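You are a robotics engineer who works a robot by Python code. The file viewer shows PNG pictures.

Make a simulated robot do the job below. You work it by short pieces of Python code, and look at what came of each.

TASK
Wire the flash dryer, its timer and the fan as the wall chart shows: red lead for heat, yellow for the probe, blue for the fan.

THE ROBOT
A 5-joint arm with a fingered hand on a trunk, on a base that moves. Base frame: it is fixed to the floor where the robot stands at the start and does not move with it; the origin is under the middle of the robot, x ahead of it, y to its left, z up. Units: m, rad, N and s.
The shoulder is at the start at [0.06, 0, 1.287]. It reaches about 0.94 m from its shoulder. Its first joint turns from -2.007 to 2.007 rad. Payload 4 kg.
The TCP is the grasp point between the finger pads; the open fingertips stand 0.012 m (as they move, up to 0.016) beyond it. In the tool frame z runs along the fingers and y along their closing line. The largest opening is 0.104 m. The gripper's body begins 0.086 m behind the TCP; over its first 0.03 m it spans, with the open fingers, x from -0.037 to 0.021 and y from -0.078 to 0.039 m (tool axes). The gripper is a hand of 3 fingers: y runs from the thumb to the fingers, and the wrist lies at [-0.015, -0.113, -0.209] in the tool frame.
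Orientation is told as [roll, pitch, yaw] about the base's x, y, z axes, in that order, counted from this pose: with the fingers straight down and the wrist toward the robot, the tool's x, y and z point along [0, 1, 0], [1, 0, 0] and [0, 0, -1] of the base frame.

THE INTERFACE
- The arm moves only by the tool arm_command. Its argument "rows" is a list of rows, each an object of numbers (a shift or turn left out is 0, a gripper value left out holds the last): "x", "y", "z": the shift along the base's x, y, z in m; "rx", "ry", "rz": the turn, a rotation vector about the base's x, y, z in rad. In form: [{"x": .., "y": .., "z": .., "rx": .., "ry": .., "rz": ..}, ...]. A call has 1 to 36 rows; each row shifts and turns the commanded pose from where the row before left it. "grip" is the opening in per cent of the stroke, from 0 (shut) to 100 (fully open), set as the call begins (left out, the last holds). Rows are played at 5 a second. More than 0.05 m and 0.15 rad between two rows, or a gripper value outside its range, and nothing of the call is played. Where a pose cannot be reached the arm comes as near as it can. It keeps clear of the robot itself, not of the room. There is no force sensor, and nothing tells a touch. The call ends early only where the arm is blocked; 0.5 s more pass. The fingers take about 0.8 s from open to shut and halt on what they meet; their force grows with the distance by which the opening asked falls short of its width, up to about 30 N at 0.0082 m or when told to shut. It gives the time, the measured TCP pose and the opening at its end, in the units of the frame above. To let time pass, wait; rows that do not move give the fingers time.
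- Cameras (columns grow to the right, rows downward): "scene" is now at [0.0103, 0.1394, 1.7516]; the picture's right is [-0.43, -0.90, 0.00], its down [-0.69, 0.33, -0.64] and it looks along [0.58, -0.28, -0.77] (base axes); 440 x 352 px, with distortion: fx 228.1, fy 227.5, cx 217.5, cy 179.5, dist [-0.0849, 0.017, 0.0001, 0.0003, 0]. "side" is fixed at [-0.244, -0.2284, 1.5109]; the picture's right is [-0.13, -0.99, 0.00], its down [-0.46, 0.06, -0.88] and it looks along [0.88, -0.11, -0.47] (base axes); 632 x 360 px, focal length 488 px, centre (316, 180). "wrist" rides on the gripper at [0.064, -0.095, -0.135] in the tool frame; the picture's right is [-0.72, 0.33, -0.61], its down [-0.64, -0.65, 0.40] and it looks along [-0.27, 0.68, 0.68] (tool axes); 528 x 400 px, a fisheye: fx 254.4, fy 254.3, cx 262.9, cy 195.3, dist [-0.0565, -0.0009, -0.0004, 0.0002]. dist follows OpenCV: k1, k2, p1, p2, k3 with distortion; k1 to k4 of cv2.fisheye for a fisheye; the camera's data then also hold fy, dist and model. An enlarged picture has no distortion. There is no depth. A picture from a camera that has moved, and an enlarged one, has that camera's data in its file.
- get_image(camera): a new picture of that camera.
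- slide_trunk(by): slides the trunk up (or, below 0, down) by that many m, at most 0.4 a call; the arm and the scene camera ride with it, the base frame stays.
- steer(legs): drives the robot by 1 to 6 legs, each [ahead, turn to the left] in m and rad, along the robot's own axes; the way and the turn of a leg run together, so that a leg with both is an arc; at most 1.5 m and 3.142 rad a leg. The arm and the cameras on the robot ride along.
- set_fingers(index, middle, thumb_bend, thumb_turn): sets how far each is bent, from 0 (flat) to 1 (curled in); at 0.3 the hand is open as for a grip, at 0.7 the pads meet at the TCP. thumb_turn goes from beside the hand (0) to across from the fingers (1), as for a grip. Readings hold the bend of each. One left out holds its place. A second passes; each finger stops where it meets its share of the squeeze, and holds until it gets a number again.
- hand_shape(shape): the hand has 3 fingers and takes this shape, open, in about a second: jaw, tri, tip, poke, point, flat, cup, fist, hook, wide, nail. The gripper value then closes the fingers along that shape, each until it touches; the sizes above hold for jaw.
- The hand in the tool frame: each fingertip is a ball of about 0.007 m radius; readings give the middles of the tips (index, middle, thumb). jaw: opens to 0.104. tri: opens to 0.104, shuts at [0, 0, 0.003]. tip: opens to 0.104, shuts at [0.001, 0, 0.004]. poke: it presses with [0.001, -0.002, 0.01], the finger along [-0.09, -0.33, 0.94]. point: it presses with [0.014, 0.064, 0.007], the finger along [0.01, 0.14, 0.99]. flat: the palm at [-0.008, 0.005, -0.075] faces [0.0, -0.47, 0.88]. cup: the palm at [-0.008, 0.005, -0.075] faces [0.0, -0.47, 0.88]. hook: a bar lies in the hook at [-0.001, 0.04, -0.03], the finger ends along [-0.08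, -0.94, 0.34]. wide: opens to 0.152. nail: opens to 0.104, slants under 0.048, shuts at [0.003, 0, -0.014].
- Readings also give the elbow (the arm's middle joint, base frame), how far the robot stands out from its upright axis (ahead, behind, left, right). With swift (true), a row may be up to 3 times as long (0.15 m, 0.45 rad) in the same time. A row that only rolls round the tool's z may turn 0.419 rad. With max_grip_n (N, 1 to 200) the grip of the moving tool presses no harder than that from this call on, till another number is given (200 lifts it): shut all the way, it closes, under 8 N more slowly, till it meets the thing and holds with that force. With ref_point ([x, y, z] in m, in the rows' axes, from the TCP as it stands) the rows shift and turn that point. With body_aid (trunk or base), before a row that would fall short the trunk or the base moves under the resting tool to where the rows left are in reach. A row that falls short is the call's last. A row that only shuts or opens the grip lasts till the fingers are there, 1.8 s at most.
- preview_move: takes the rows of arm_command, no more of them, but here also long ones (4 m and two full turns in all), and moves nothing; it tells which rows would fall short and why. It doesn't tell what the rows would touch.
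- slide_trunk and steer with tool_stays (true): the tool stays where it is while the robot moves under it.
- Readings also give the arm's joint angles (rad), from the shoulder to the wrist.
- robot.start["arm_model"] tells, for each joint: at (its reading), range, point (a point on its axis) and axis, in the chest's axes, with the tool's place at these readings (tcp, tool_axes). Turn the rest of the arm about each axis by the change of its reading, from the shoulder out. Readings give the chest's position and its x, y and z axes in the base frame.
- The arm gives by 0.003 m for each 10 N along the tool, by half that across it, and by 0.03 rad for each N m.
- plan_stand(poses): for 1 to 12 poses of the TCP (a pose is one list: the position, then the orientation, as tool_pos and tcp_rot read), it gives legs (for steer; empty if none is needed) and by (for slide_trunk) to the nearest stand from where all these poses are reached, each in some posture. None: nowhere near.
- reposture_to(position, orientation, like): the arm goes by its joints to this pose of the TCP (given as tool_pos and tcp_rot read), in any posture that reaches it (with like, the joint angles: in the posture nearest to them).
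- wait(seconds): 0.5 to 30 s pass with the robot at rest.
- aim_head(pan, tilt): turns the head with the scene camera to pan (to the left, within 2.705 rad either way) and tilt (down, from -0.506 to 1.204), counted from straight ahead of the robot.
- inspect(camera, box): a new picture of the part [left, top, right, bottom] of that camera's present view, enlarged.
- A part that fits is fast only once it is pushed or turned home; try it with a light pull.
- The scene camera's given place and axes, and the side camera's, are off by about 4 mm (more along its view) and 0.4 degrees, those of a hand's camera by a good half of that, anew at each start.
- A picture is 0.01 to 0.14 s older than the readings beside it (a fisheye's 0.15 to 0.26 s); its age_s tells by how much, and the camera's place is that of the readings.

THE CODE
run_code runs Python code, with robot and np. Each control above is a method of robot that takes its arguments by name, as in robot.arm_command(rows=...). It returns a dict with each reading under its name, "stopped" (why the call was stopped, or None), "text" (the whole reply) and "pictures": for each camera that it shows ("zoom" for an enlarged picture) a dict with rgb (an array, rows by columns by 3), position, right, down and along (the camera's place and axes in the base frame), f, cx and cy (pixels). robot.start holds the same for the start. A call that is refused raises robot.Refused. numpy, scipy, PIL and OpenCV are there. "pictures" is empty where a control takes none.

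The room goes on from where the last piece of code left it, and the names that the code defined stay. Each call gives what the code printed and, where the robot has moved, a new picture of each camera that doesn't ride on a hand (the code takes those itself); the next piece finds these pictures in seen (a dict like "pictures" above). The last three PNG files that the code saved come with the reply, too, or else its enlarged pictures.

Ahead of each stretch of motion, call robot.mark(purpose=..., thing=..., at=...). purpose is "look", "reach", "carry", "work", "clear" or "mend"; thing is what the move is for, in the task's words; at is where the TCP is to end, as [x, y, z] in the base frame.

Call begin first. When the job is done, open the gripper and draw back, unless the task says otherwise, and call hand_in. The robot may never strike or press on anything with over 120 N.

Request:
begin()

```text
The code runs in /workdir/runs/start0.
time_s: 0.0
tool_pos: [0.6832, 0.0073, 1.2028]
tcp_rot: [-0.004, 0.003, -0.003]
gripper_width: 0.1038
shape: jaw
bend: [0.3, 0.3, 0.3, 0.97]
fingertips: [[0.006, 0.0578, 0.0033], [-0.0111, 0.0587, 0.004], [-0.0005, -0.0589, 0.0023]]
joint angles: [0.009, 0.482, 0.0, 1.653, 0.0, 0.36, -0.007]
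elbow: [0.2488, -0.0022, 1.5678]
trunk travel left (down, up): [-0.8, 0.19]
robot x, y, heading: [-0.0001, 0.0022, -0.0]
stands out: [0.76, 0.286, 0.326, 0.326]
chest position: [0.0009, -0.0005, 1.2856]
chest axes: [[1.0, 0.0, 0.0], [0.0, 1.0, -0.0001], [0.0, 0.0001, 1.0]]
head pan, tilt: [-0.445, 0.873]
at 0 s; pictures: scene, side
```

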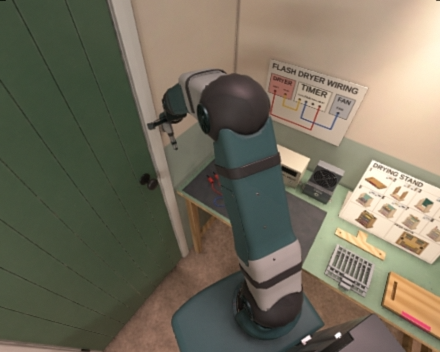

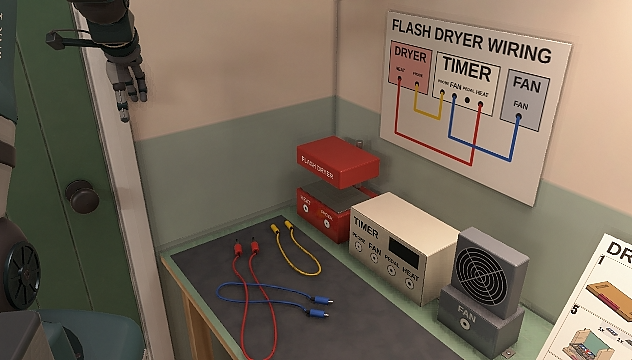

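```python
import json
from PIL import Image
print({k:v for k,v in robot.start.items() if k not in('pictures','text')})
for c,p in robot.start['pictures'].items():
    print(c,{k:v for k,v in p.items() if k!='rgb'})
r=robot.inspect(camera='side',box=[370,0,590,210])
print(r['text'])
Image.fromarray(r['pictures']['zoom']['rgb']).save('a.png')
r=robot.inspect(camera='side',box=[270,120,540,360])
Image.fromarray(r['pictures']['zoom']['rgb']).save('b.png')
r=robot.inspect(camera='side',box=[190,200,370,360])
Image.fromarray(r['pictures']['zoom']['rgb']).save('c.png')
print({k:v for k,v in r['pictures']['zoom'].items() if k!='rgb'}, r['pictures']['zoom']['rgb'].shape)
```

```text
{'stopped': None, 'time_s': 0.0, 'tool_pos': [0.6832, 0.0073, 1.2028], 'tcp_rot': [-0.004, 0.003, -0.003], 'gripper_width': 0.1038, 'shape': 'jaw', 'bend': [0.3, 0.3, 0.3, 0.97], 'fingertips': [[0.006, 0.0578, 0.0033], [-0.0111, 0.0587, 0.004], [-0.0005, -0.0589, 0.0023]], 'joint angles': [0.009, 0.482, 0.0, 1.653, 0.0, 0.36, -0.007], 'elbow': [0.2488, -0.0022, 1.5678], 'trunk travel left (down, up)': [-0.8, 0.19], 'robot x, y, heading': [-0.0001, 0.0022, -0.0], 'stands out': [0.76, 0.286, 0.326, 0.326], 'chest position': [0.0009, -0.0005, 1.2856], 'chest axes': [[1.0, 0.0, 0.0], [0.0, 1.0, -0.0001], [0.0, 0.0001, 1.0]], 'head pan, tilt': [-0.445, 0.873], 'arm_model': {'at': [0.0096, 0.48206, 0.0, 1.65352, 0.0, 0.36024, -0.00785], 'range': [[-1.95477, 1.95477], [-0.31416, 2.70526], [0.0, 0.0], [0.03491, 2.56563], [0.0, 0.0], [-2.00713, 2.00713], [-3.00197, 3.00197]], 'point': [[0.0599, -0.0001, -0.0999], [0.0599, -0.0001, 0.0001], [0.1071, -0.0006, 0.0903], [0.2504, -0.0019, 0.2834], [0.3662, -0.003, 0.2543], [0.5699, -0.005, 0.1252], [0.6121, -0.0054, 0.0693]], 'axis': [[0.0, 0.0001, -1.0], [0.0096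, 1.0, 0.0001], [0.0, 0.0, 0.0], [0.0096, 1.0, 0.0001], [0.0, 0.0, 0.0], [0.0096, 1.0, 0.0001], [0.6018, -0.0057, -0.7986]], 'slides': [False, False, False, False, False, False, False], 'tcp': [0.6834, 0.0088, -0.0841], 'tool_axes': [[0.0033, 1.0, -0.0046], [1.0, -0.0033, 0.0], [0.0, -0.0046, -1.0]]}}
scene {'position': array([0.0103, 0.1394, 1.7516]), 'right': array([-4.311e-01, -9.023e-01,  1.000e-04]), 'down': array([-0.6909,  0.3301, -0.6432]), 'along': array([ 0.5803, -0.2773, -0.7657]), 'f': 228.1, 'cx': 217.5, 'cy': 179.5, 'fy': 227.5, 'dist': array([-0.0849,  0.017 ,  0.0001,  0.0003,  0.    ]), 'model': 'radial', 'age_s': 0.036}
wrist {'position': array([0.5879, 0.0749, 1.3367]), 'right': array([ 0.3258, -0.7164,  0.617 ]), 'down': array([-0.6537, -0.6422, -0.4004]), 'along': array([ 0.683 , -0.2729, -0.6775]), 'f': 254.4, 'cx': 262.9, 'cy': 195.3, 'fy': 254.3, 'dist': array([-0.0565, -0.0009, -0.0004,  0.0002]), 'model': 'fisheye', 'age_s': 0.227}
side {'position': array([-0.244 , -0.2284,  1.5109]), 'right': array([-0.1293, -0.9916,  0.    ]), 'down': array([-0.4631,  0.0604, -0.8842]), 'along': array([ 0.8768, -0.1143, -0.4671]), 'f': 487.9, 'cx': 316.0, 'cy': 180.0, 'age_s': 0.022}
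1.71 times; it has an f, cx and cy of its own
{'position': array([-0.244 , -0.2284,  1.5109]), 'right': array([-0.1293, -0.9916,  0.    ]), 'down': array([-0.4631,  0.0604, -0.8842]), 'along': array([ 0.8768, -0.1143, -0.4671]), 'f': 1097.8, 'cx': 397.0, 'cy': -45.0, 'age_s': 0.022} (360, 632, 3)
at 0 s; pictures: a.png, b.png, c.png
```

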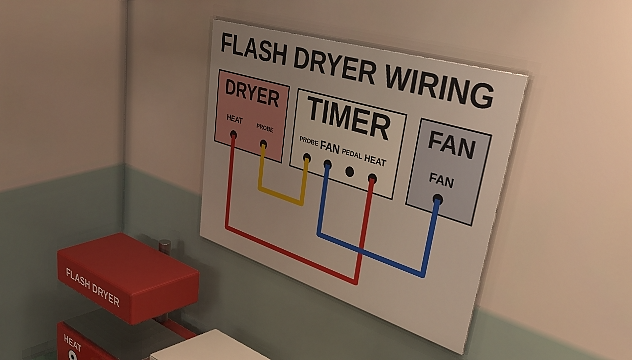

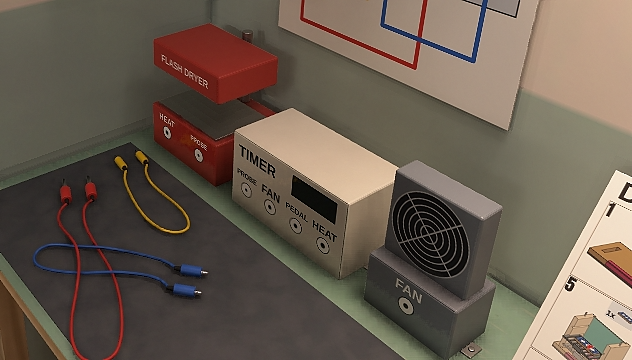

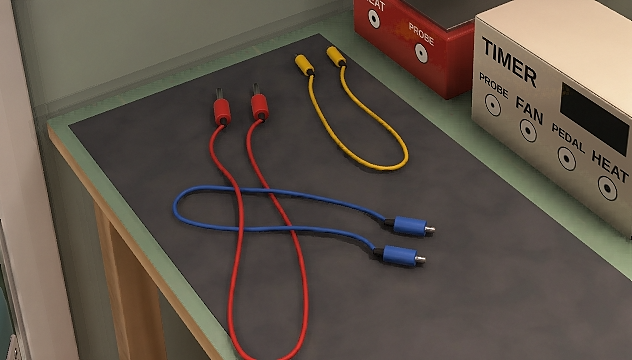

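```python
import cv2
def save(p,name,s=1):
    im=Image.fromarray(p['rgb'])
    if s!=1: im=im.resize((int(im.width*s),int(im.height*s)),Image.LANCZOS)
    im.save(name)
def zoom(cam,box,name=None,s=1):
    r=robot.inspect(camera=cam,box=box); p=r['pictures']['zoom']
    if name: save(p,name,s)
    return p
Z={}
Z['s1']=zoom('side',[215,205,320,265],'a.png',2)
Z['s2']=zoom('side',[270,275,375,335],'b.png',2)
W0=robot.get_image(camera='wrist')['pictures']['wrist']; save(W0,'c.png',2)
```

```text
at 0 s; pictures: a.png, b.png, c.png
```

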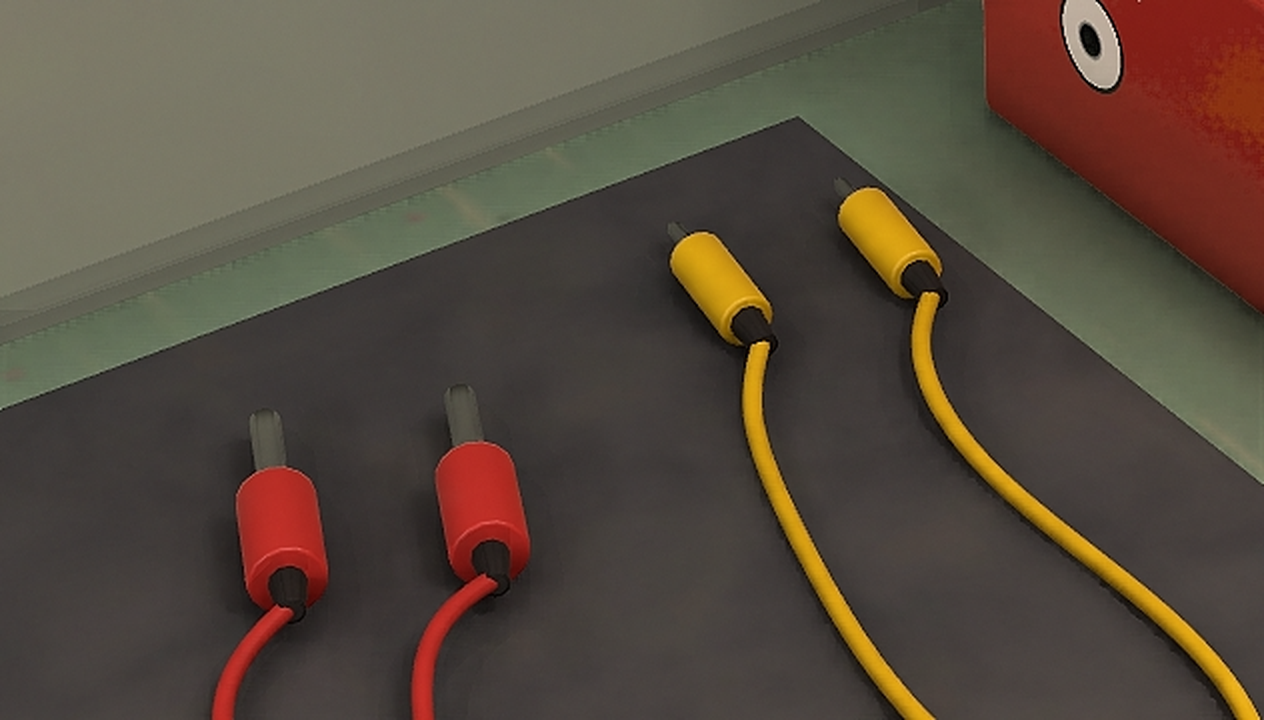

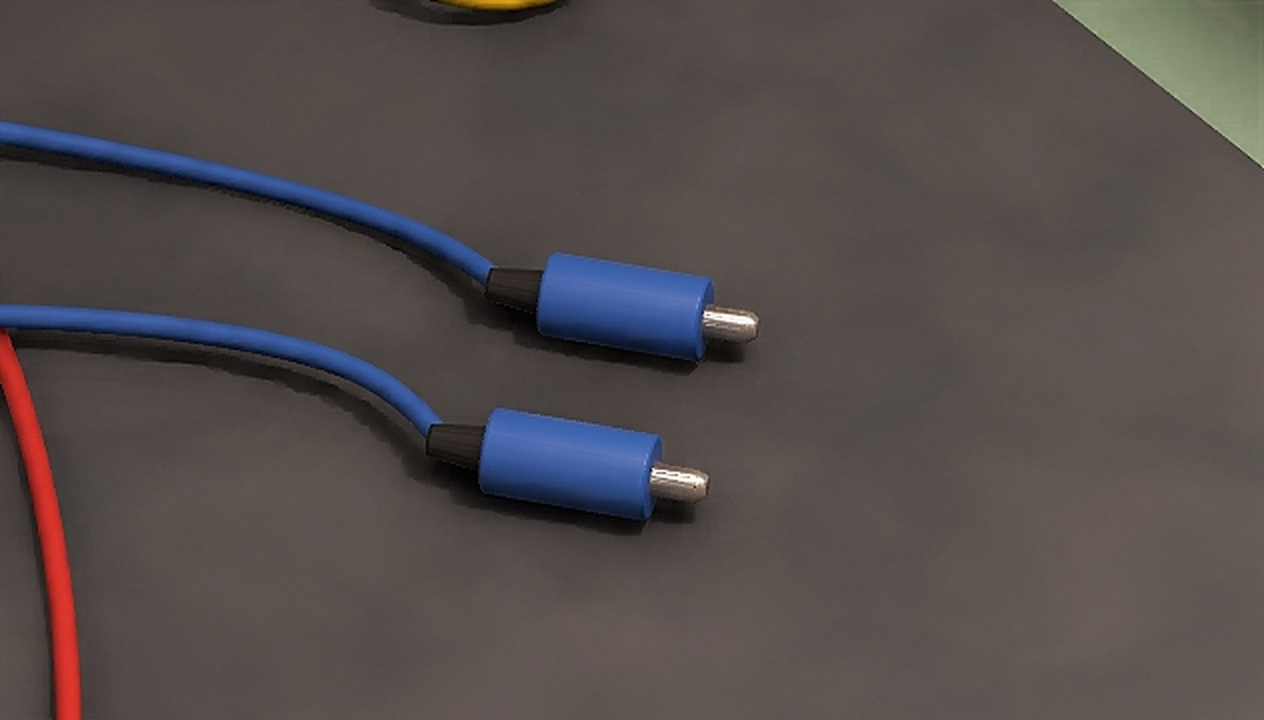

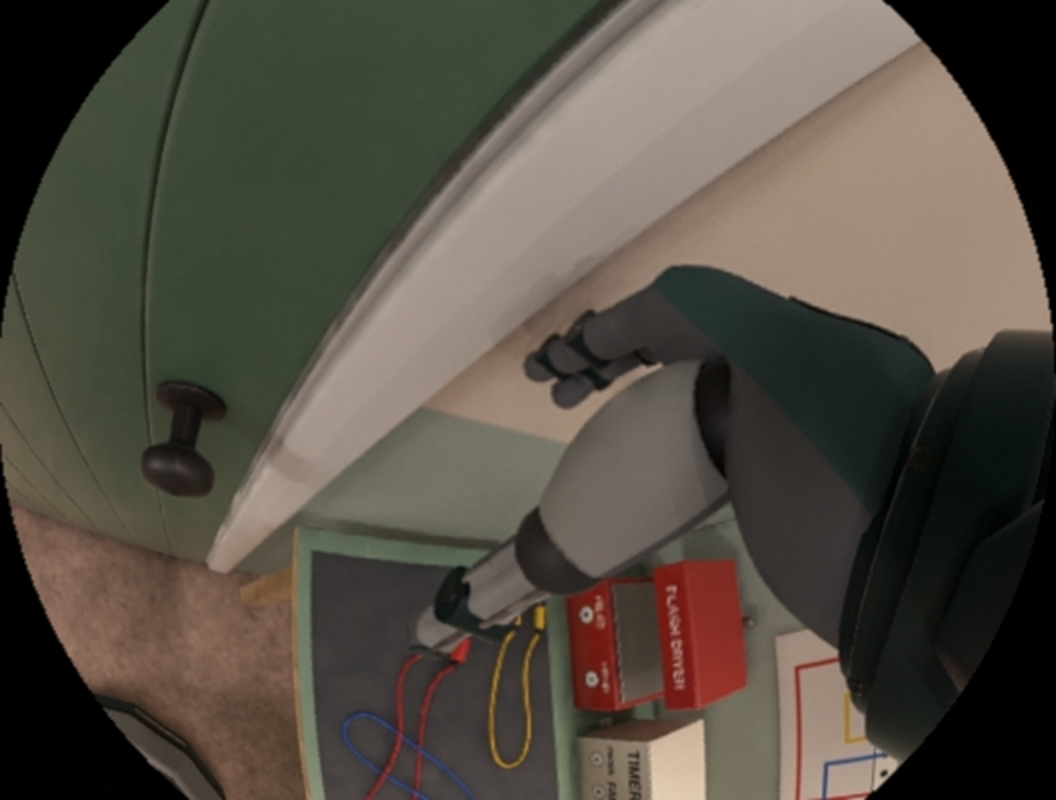

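```python
Z['s3']=zoom('side',[285,175,390,235],'a.png',2)
Z['s4']=zoom('side',[335,225,440,285],'b.png',2)
Z['s5']=zoom('side',[420,290,525,350],'c.png',2)
for k in Z: print(k,Z[k]['f'],Z[k]['cx'],Z[k]['cy'],Z[k]['rgb'].shape)
```

```text
s1 2927.6 607.0 -150.0 (360, 632, 3)
s2 2927.6 277.0 -570.0 (360, 632, 3)
s3 2927.6 187.0 30.0 (360, 632, 3)
s4 2927.6 -113.0 -270.0 (360, 632, 3)
s5 2927.6 -623.0 -660.0 (360, 632, 3)
at 0 s; pictures: a.png, b.png, c.png
```

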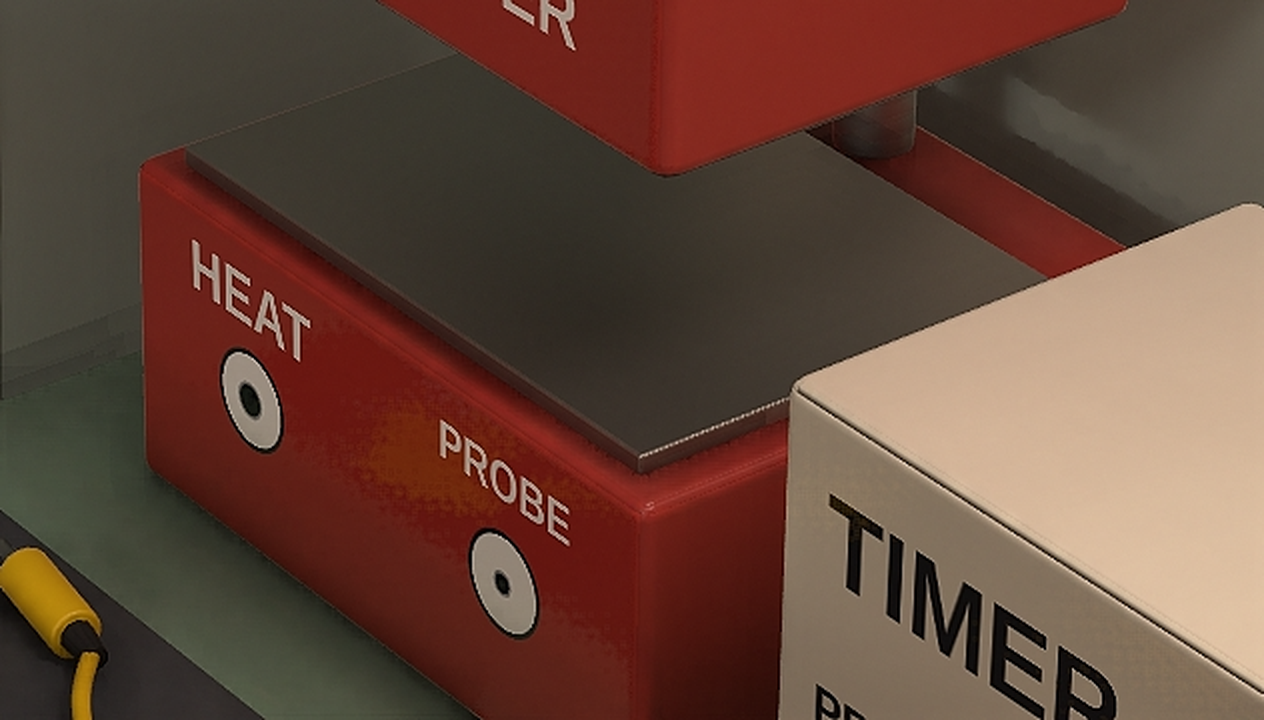

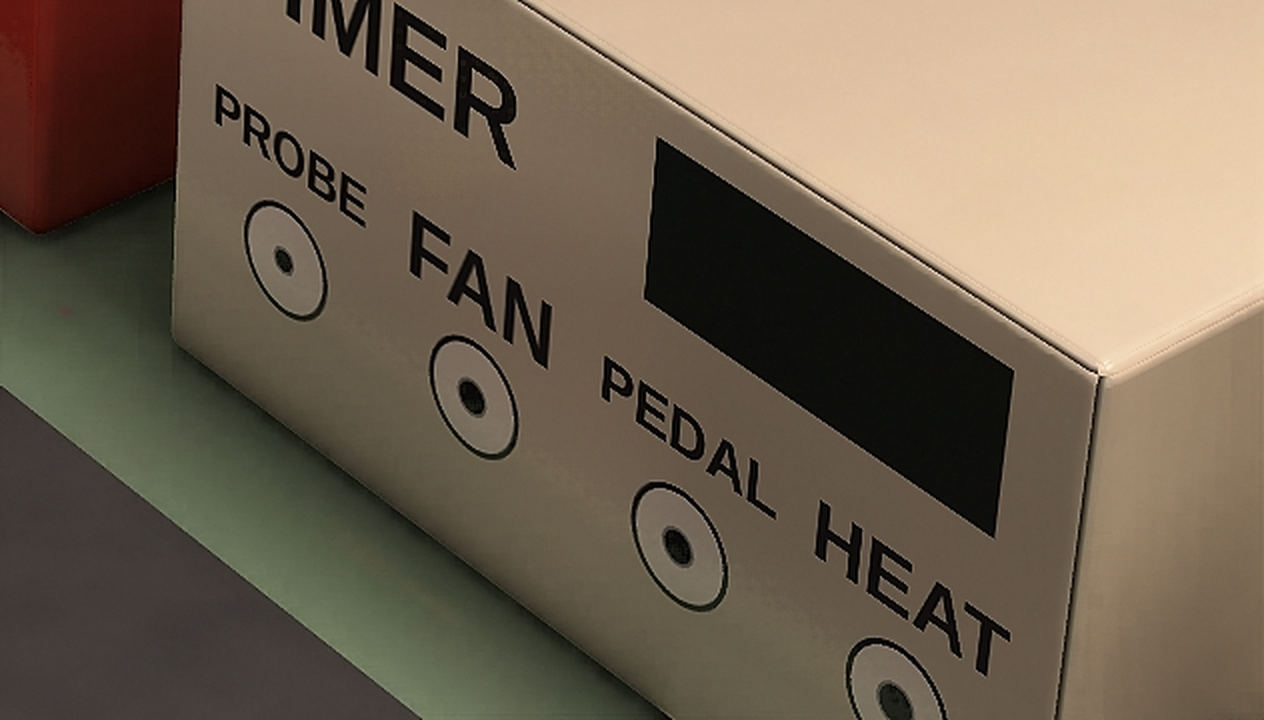

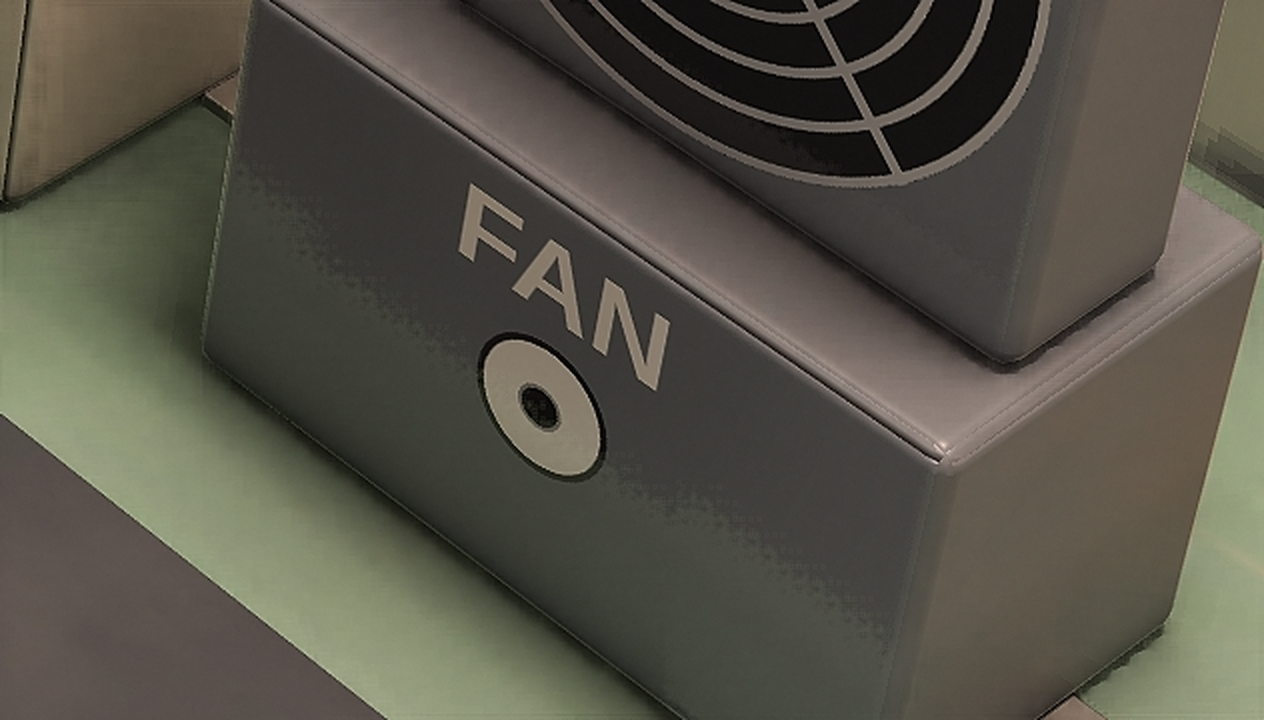

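```python
Z['h1']=zoom('scene',[170,130,260,230],'a.png',2)
Z['h2']=zoom('scene',[260,135,360,235],'b.png',2)
Z['w1']=zoom('wrist',[140,250,370,400],'c.png',2)
for k in ['h1','h2','w1']: print(k,{a:b for a,b in Z[k].items() if a!='rgb'},Z[k]['rgb'].shape)
```

```text
h1 {'position': array([0.0103, 0.1394, 1.7516]), 'right': array([-4.311e-01, -9.023e-01,  1.000e-04]), 'down': array([-0.6909,  0.3301, -0.6432]), 'along': array([ 0.5803, -0.2773, -0.7657]), 'f': 791.4, 'cx': 228.7, 'cy': 173.5, 'age_s': 0.036} (351, 440, 3)
h2 {'position': array([0.0103, 0.1394, 1.7516]), 'right': array([-4.311e-01, -9.023e-01,  1.000e-04]), 'down': array([-0.6909,  0.3301, -0.6432]), 'along': array([ 0.5803, -0.2773, -0.7657]), 'f': 769.3, 'cx': -101.3, 'cy': 155.8, 'age_s': 0.036} (351, 440, 3)
w1 {'position': array([0.5879, 0.0749, 1.3367]), 'right': array([ 0.3258, -0.7164,  0.617 ]), 'down': array([-0.6537, -0.6422, -0.4004]), 'along': array([ 0.683 , -0.2729, -0.6775]), 'f': 363.1, 'cx': 288.0, 'cy': -16.0, 'age_s': 0.227} (528, 528, 3)
at 0 s; pictures: a.png, b.png, c.png
```

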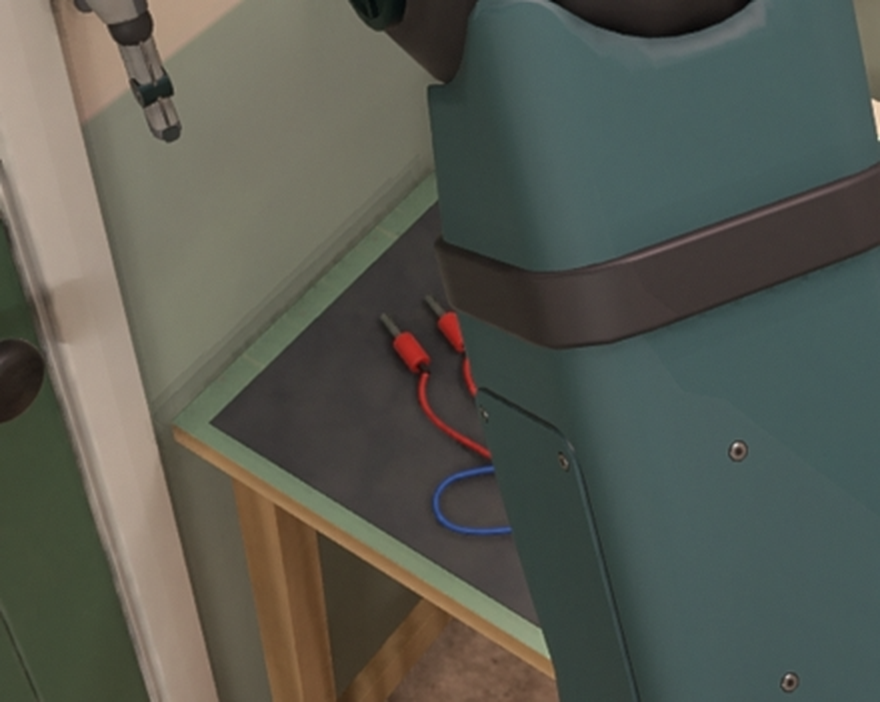

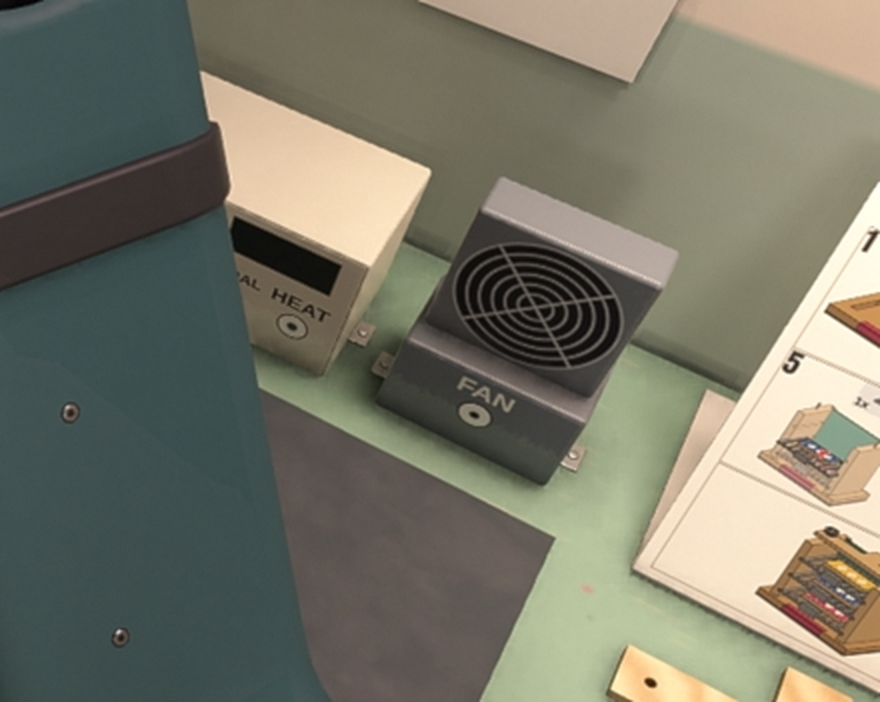

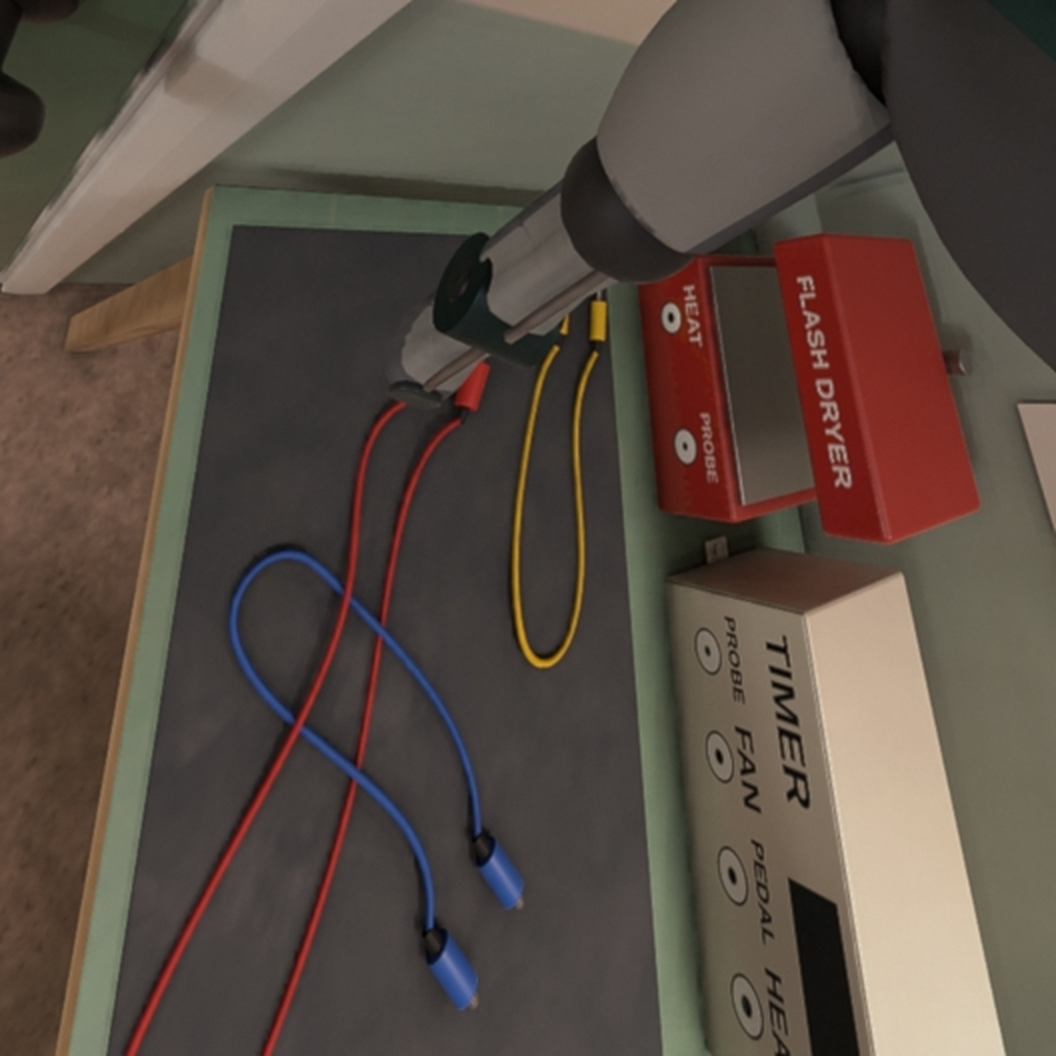

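```python
np.set_printoptions(precision=4,suppress=True,linewidth=160)
def ray(p,u,v,s=1):
    # pixel in picture scaled by s (pixel edges at 0)
    u=u/s; v=v/s
    f=p['f']; fy=p.get('fy',f)
    x=(u-p['cx'])/f; y=(v-p['cy'])/fy
    m=p.get('model')
    if m=='fisheye':
        K=np.eye(3); q=cv2.fisheye.undistortPoints(np.array([[[x,y]]],float),K,np.array(p['dist'],float))[0,0]; x,y=q
    elif m=='radial':
        q=cv2.undistortPoints(np.array([[[x,y]]],float),np.eye(3),np.array(p['dist'],float))[0,0]; x,y=q
    d=np.array(p['right'])*x+np.array(p['down'])*y+np.array(p['along'])
    return np.array(p['position'],float),d/np.linalg.norm(d)
def tri(*rs):
    A=np.zeros((3,3));b=np.zeros(3)
    for o,d in rs:
        M=np.eye(3)-np.outer(d,d);A+=M;b+=M@o
    X=np.linalg.solve(A,b)
    return X,np.array([np.linalg.norm(np.cross(X-o,d)) for o,d in rs])
def onz(r,z):
    o,d=r; return o+d*(z-o[2])/d[2]
def proj(p,X,s=1):
    d=np.array(X)-np.array(p['position']); c=np.array([d@p['right'],d@p['down'],d@p['along']])
    x,y=c[0]/c[2],c[1]/c[2]; m=p.get('model')
    if m=='fisheye':
        r=np.hypot(c[0],c[1]); th=np.arctan2(r,c[2]); k=p['dist']; td=th*(1+k[0]*th**2+k[1]*th**4+k[2]*th**6+k[3]*th**8)
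        x,y=td*c[0]/r,td*c[1]/r
    elif m=='radial':
        k=p['dist']; r2=x*x+y*y; g=1+k[0]*r2+k[1]*r2*r2
        x,y=x*g+2*k[2]*x*y+k[3]*(r2+2*x*x), y*g+k[2]*(r2+2*y*y)+2*k[3]*x*y
    return np.array([p['cx']+p['f']*x,p['cy']+p.get('fy',p['f'])*y])*s
R_=lambda k,u,v: ray(Z[k],u,v,2)
F={}
F['dHEAT']=tri(R_('s3',251,400),R_('w1',671,317))
F['dPROBE']=tri(R_('s3',503,583),R_('w1',685,446))
F['tPROBE']=tri(R_('s4',285,260),R_('w1',708,651))
F['tFAN']=tri(R_('s4',473,397),R_('w1',720,756))
F['tPEDAL']=tri(R_('s4',678,546),R_('w1',733,875))
F['tHEAT']=tri(R_('s4',895,700),R_('w1',747,1006),R_('h2',292,326))
F['fFAN']=tri(R_('s5',540,407),R_('h2',475,414))
F['matNL']=tri(ray(Z['s1'],-280,520,2),R_('w1',233,225),R_('h1',211,423))
F['matNL']=tri(R_('w1',233,225),R_('h1',211,423))
F['b1tip']=tri(R_('s2',758,328),R_('w1',521,906))
F['b1boot']=tri(R_('s2',489,286),R_('w1',479,836))
F['b2tip']=tri(R_('s2',710,485),R_('w1',476,1005))
F['b2boot']=tri(R_('s2',430,442),R_('w1',431,932))
F['r1tip']=tri(R_('s1',264,412),R_('h1',383,315))
F['r2tip']=tri(R_('s1',459,388),R_('h1',428,297))
F['y2boot']=tri(R_('s1',936,294),R_('w1',598,348))
for k,v in F.items(): print(k,v[0],v[1])
```

```text
dHEAT [ 0.8423 -0.3426  0.8497] [0.0007 0.0007]
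dPROBE [ 0.761  -0.3858  0.851 ] [0.0008 0.0008]
tPROBE [ 0.6537 -0.4436  0.8525] [0.0006 0.0006]
tFAN [ 0.6068 -0.4692  0.8528] [0.0004 0.0004]
tPEDAL [ 0.5589 -0.495   0.8533] [0.0004 0.0004]
tHEAT [ 0.5134 -0.5185  0.8546] [0.0024 0.0018 0.0034]
fFAN [ 0.3968 -0.5931  0.8449] [0.0004 0.0004]
matNL [ 0.7253 -0.0006  0.8242] [0.0008 0.0008]
b1tip [ 0.5111 -0.3611  0.822 ] [0.0012 0.0012]
b1boot [ 0.5289 -0.3179  0.8218] [0. 0.]
b2tip [ 0.4744 -0.3471  0.8226] [0.0012 0.0012]
b2boot [ 0.4915 -0.3037  0.8229] [0.0003 0.0003]
r1tip [ 0.7773 -0.1625  0.8128] [0.0007 0.0007]
r2tip [ 0.7789 -0.2025  0.8139] [0.0011 0.0011]
y2boot [ 0.7988 -0.3042  0.8158] [0.0007 0.0007]
at 0 s; pictures: none, as the robot has not moved
```

```python
Z['hs']=zoom('side',[30,0,200,130],'a.png',2)
Z['hw']=zoom('wrist',[190,120,400,340],'b.png',2)
Z['s6']=zoom('side',[205,265,310,325],'c.png',2)
```

```text
at 0 s; pictures: a.png, b.png, c.png
```

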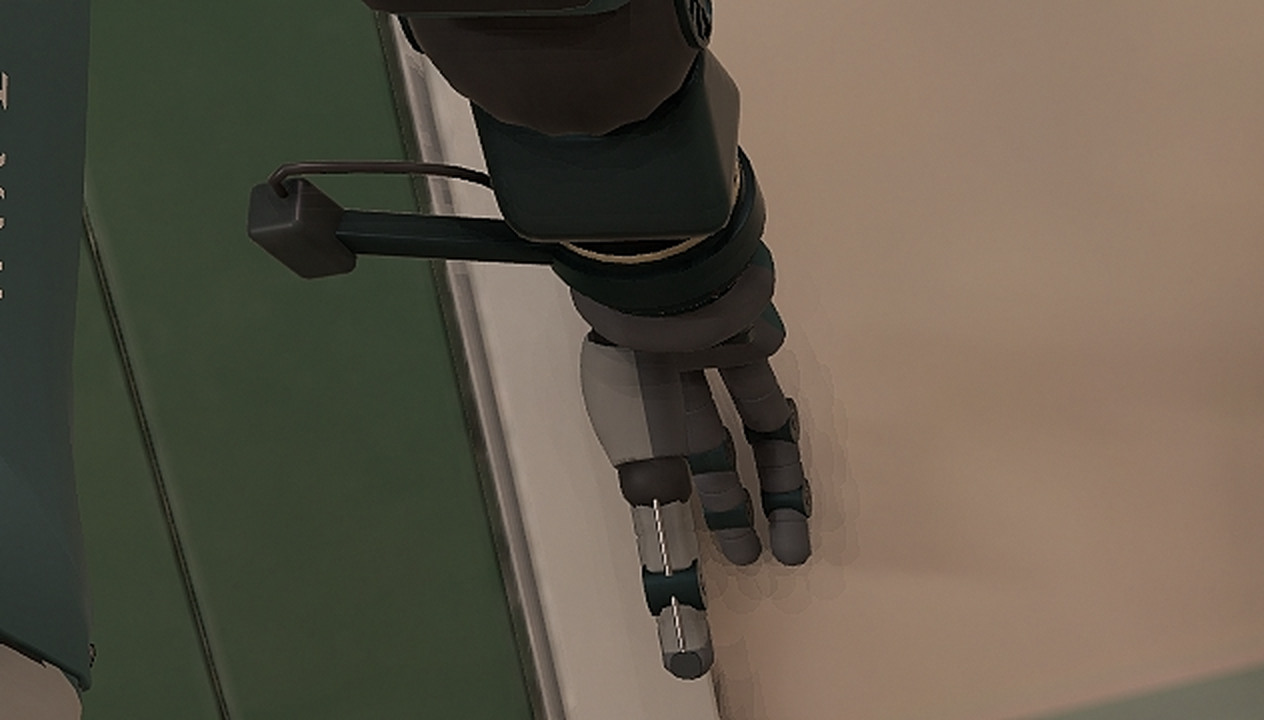

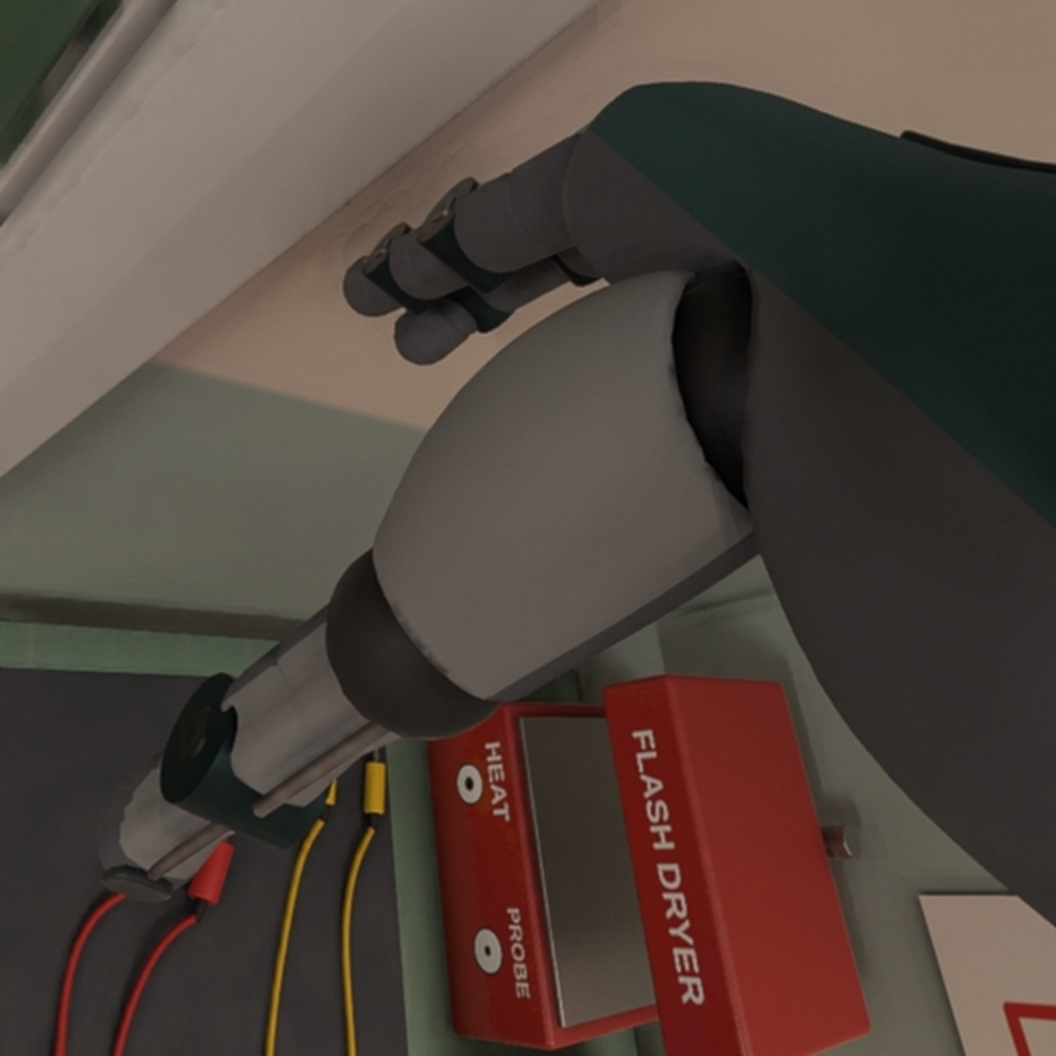

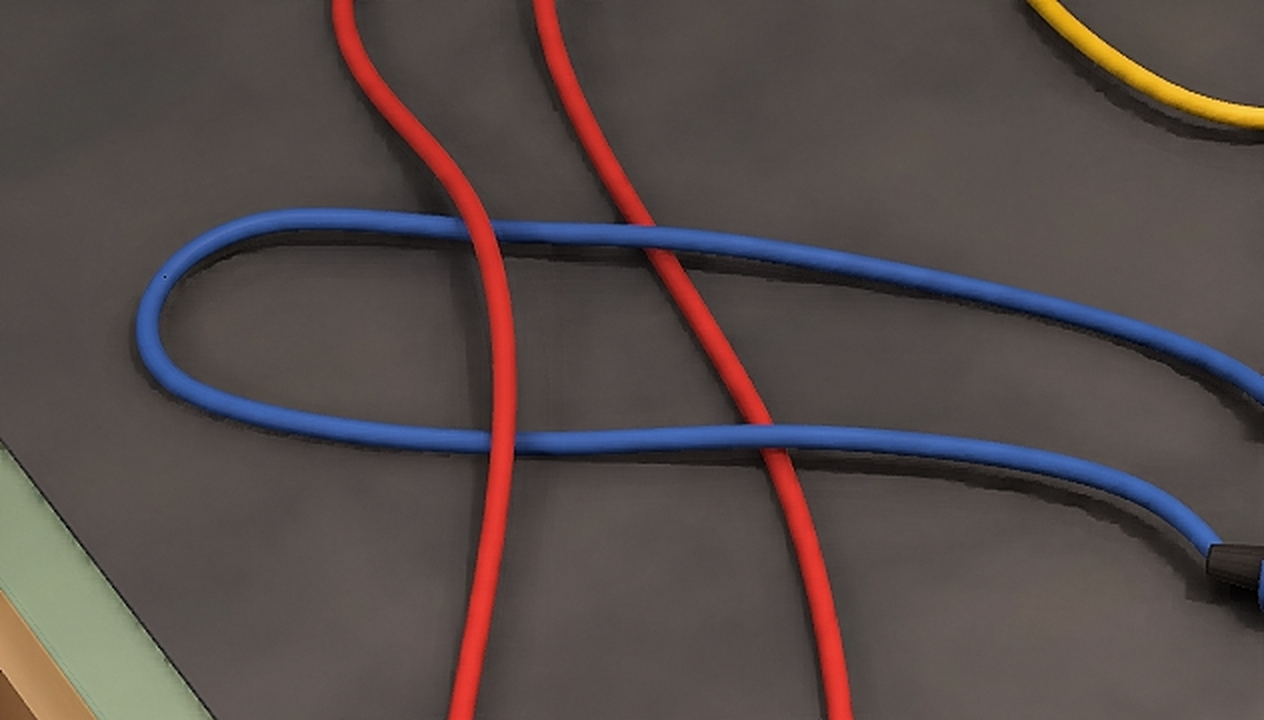

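```python
a=F['tPEDAL'][0]-F['dHEAT'][0]; print('dir',np.degrees(np.arctan2(a[1],a[0])))
ang=np.arctan2(a[1],a[0])
U=np.array([np.cos(ang),np.sin(ang),0]); Wv=np.array([-np.sin(ang),np.cos(ang),0]); Zv=np.array([0,0,1.])
O=np.array([0.7253,-0.0006,0])
RT=np.stack([U,Wv,Zv],1)
def T(X): return RT.T@(np.array(X)-O)
def B(X): return RT@np.array(X)+O
print(U,Wv)
for k,v in F.items(): print(k,T(v[0]))
def onw(r,w):
    o,d=r; return o+d*(w-T(o)[1])/(d@Wv)
def onu(r,u):
    o,d=r; return o+d*(u-T(o)[0])/(d@U)
S0=robot.start['pictures']['side']; H0=robot.start['pictures']['scene']
print('dryer head FR bottom',T(onw(R_('s3',665,176),0.357)))
print('dryer base FR top',T(onw(R_('s3',645,510),0.357)), 'FL top',T(onw(R_('s3',141,167),0.357)),'FL bot',T(onw(R_('s3',149,465),0.357)),'FR bot',T(onw(R_('s4',37,234),0.357)))
for n,a_,b_ in [('head FR bottom',R_('s3',665,176),R_('w1',824,533)),('timer FL top',R_('s3',795,388),R_('w1',805,613)),('timer FL bot',R_('s4',173,337),R_('w1',668,579)),('timer FR top',R_('s4',1101,375),R_('h2',364,267)),
  ('fan FR top',R_('s5',942,460),R_('h2',585,420)),('fan FL bot',R_('s5',204,354),R_('h2',378,401)),('timer FR bot',R_('s5',5,208),R_('h2',322,376)),
  ('head FR top',ray(S0,339.5,171),R_('w1',887,541)),('table NL',ray(S0,160.5,255),R_('w1',208,185)),('table NL2',ray(S0,160.5,255),R_('h1',174,430))]:
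    X,e=tri(a_,b_); print(n,T(X),e)
print('robot',T([0,0,0]),'side cam',T(S0['position']),'tcp',T(robot.start['tool_pos']))
Z['s7']=zoom('side',[140,215,245,275],'a.png',2)
Z['s8']=zoom('side',[285,125,390,195],'b.png',2)
Z['h3']=zoom('scene',[130,180,440,352],'c.png',2.5)
```

```text
dir -151.7379607564514
[-0.8808 -0.4735  0.    ] [ 0.4735 -0.8808  0.    ]
dHEAT [0.0589 0.3567 0.8497]
dPROBE [0.1509 0.3562 0.851 ]
tPROBE [0.2729 0.3563 0.8525]
tFAN [0.3263 0.3566 0.8528]
tPEDAL [0.3807 0.3567 0.8533]
tHEAT [0.4318 0.3559 0.8546]
fFAN [0.5698 0.3663 0.8449]
matNL [-0.      0.      0.8242]
b1tip [0.3594 0.2161 0.822 ]
b1boot [0.3232 0.1865 0.8218]
b2tip [0.385  0.1864 0.8226]
b2boot [0.3495 0.1562 0.8229]
r1tip [0.0308 0.1672 0.8128]
r2tip [0.0484 0.2032 0.8139]
y2boot [0.079  0.3022 0.8158]
dryer head FR bottom [0.2001 0.357  0.9695]
dryer base FR top [0.1966 0.357  0.8926] FL top [0.0173 0.357  0.8895] FL bot [0.0179 0.357  0.813 ] FR bot [0.1967 0.357  0.8149]
head FR bottom [0.195  0.3609 0.9655] [0.0004 0.0004]
timer FL top [0.2389 0.3585 0.9409] [0.0001 0.0001]
timer FL bot [0.2386 0.3588 0.8137] [0.0003 0.0003]
timer FR top [0.4583 0.3686 0.9315] [0.0016 0.0016]
fan FR top [0.6332 0.3706 0.8831] [0.0004 0.0004]
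fan FL bot [0.5058 0.3684 0.806 ] [0.0008 0.0008]
timer FR bot [0.461  0.3677 0.8046] [0.0002 0.0002]
head FR top [0.1937 0.3582 1.0136] [0.0008 0.0008]
table NL [-0.0274 -0.0111  0.8053] [0.0043 0.0043]
table NL2 [-0.0326 -0.007   0.801 ] [0.0018 0.0018]
robot [ 0.6386 -0.344   0.    ] side cam [ 0.9616 -0.2583  1.5109] tcp [ 0.0333 -0.0269  1.2028]
at 0 s; pictures: a.png, b.png, c.png
```

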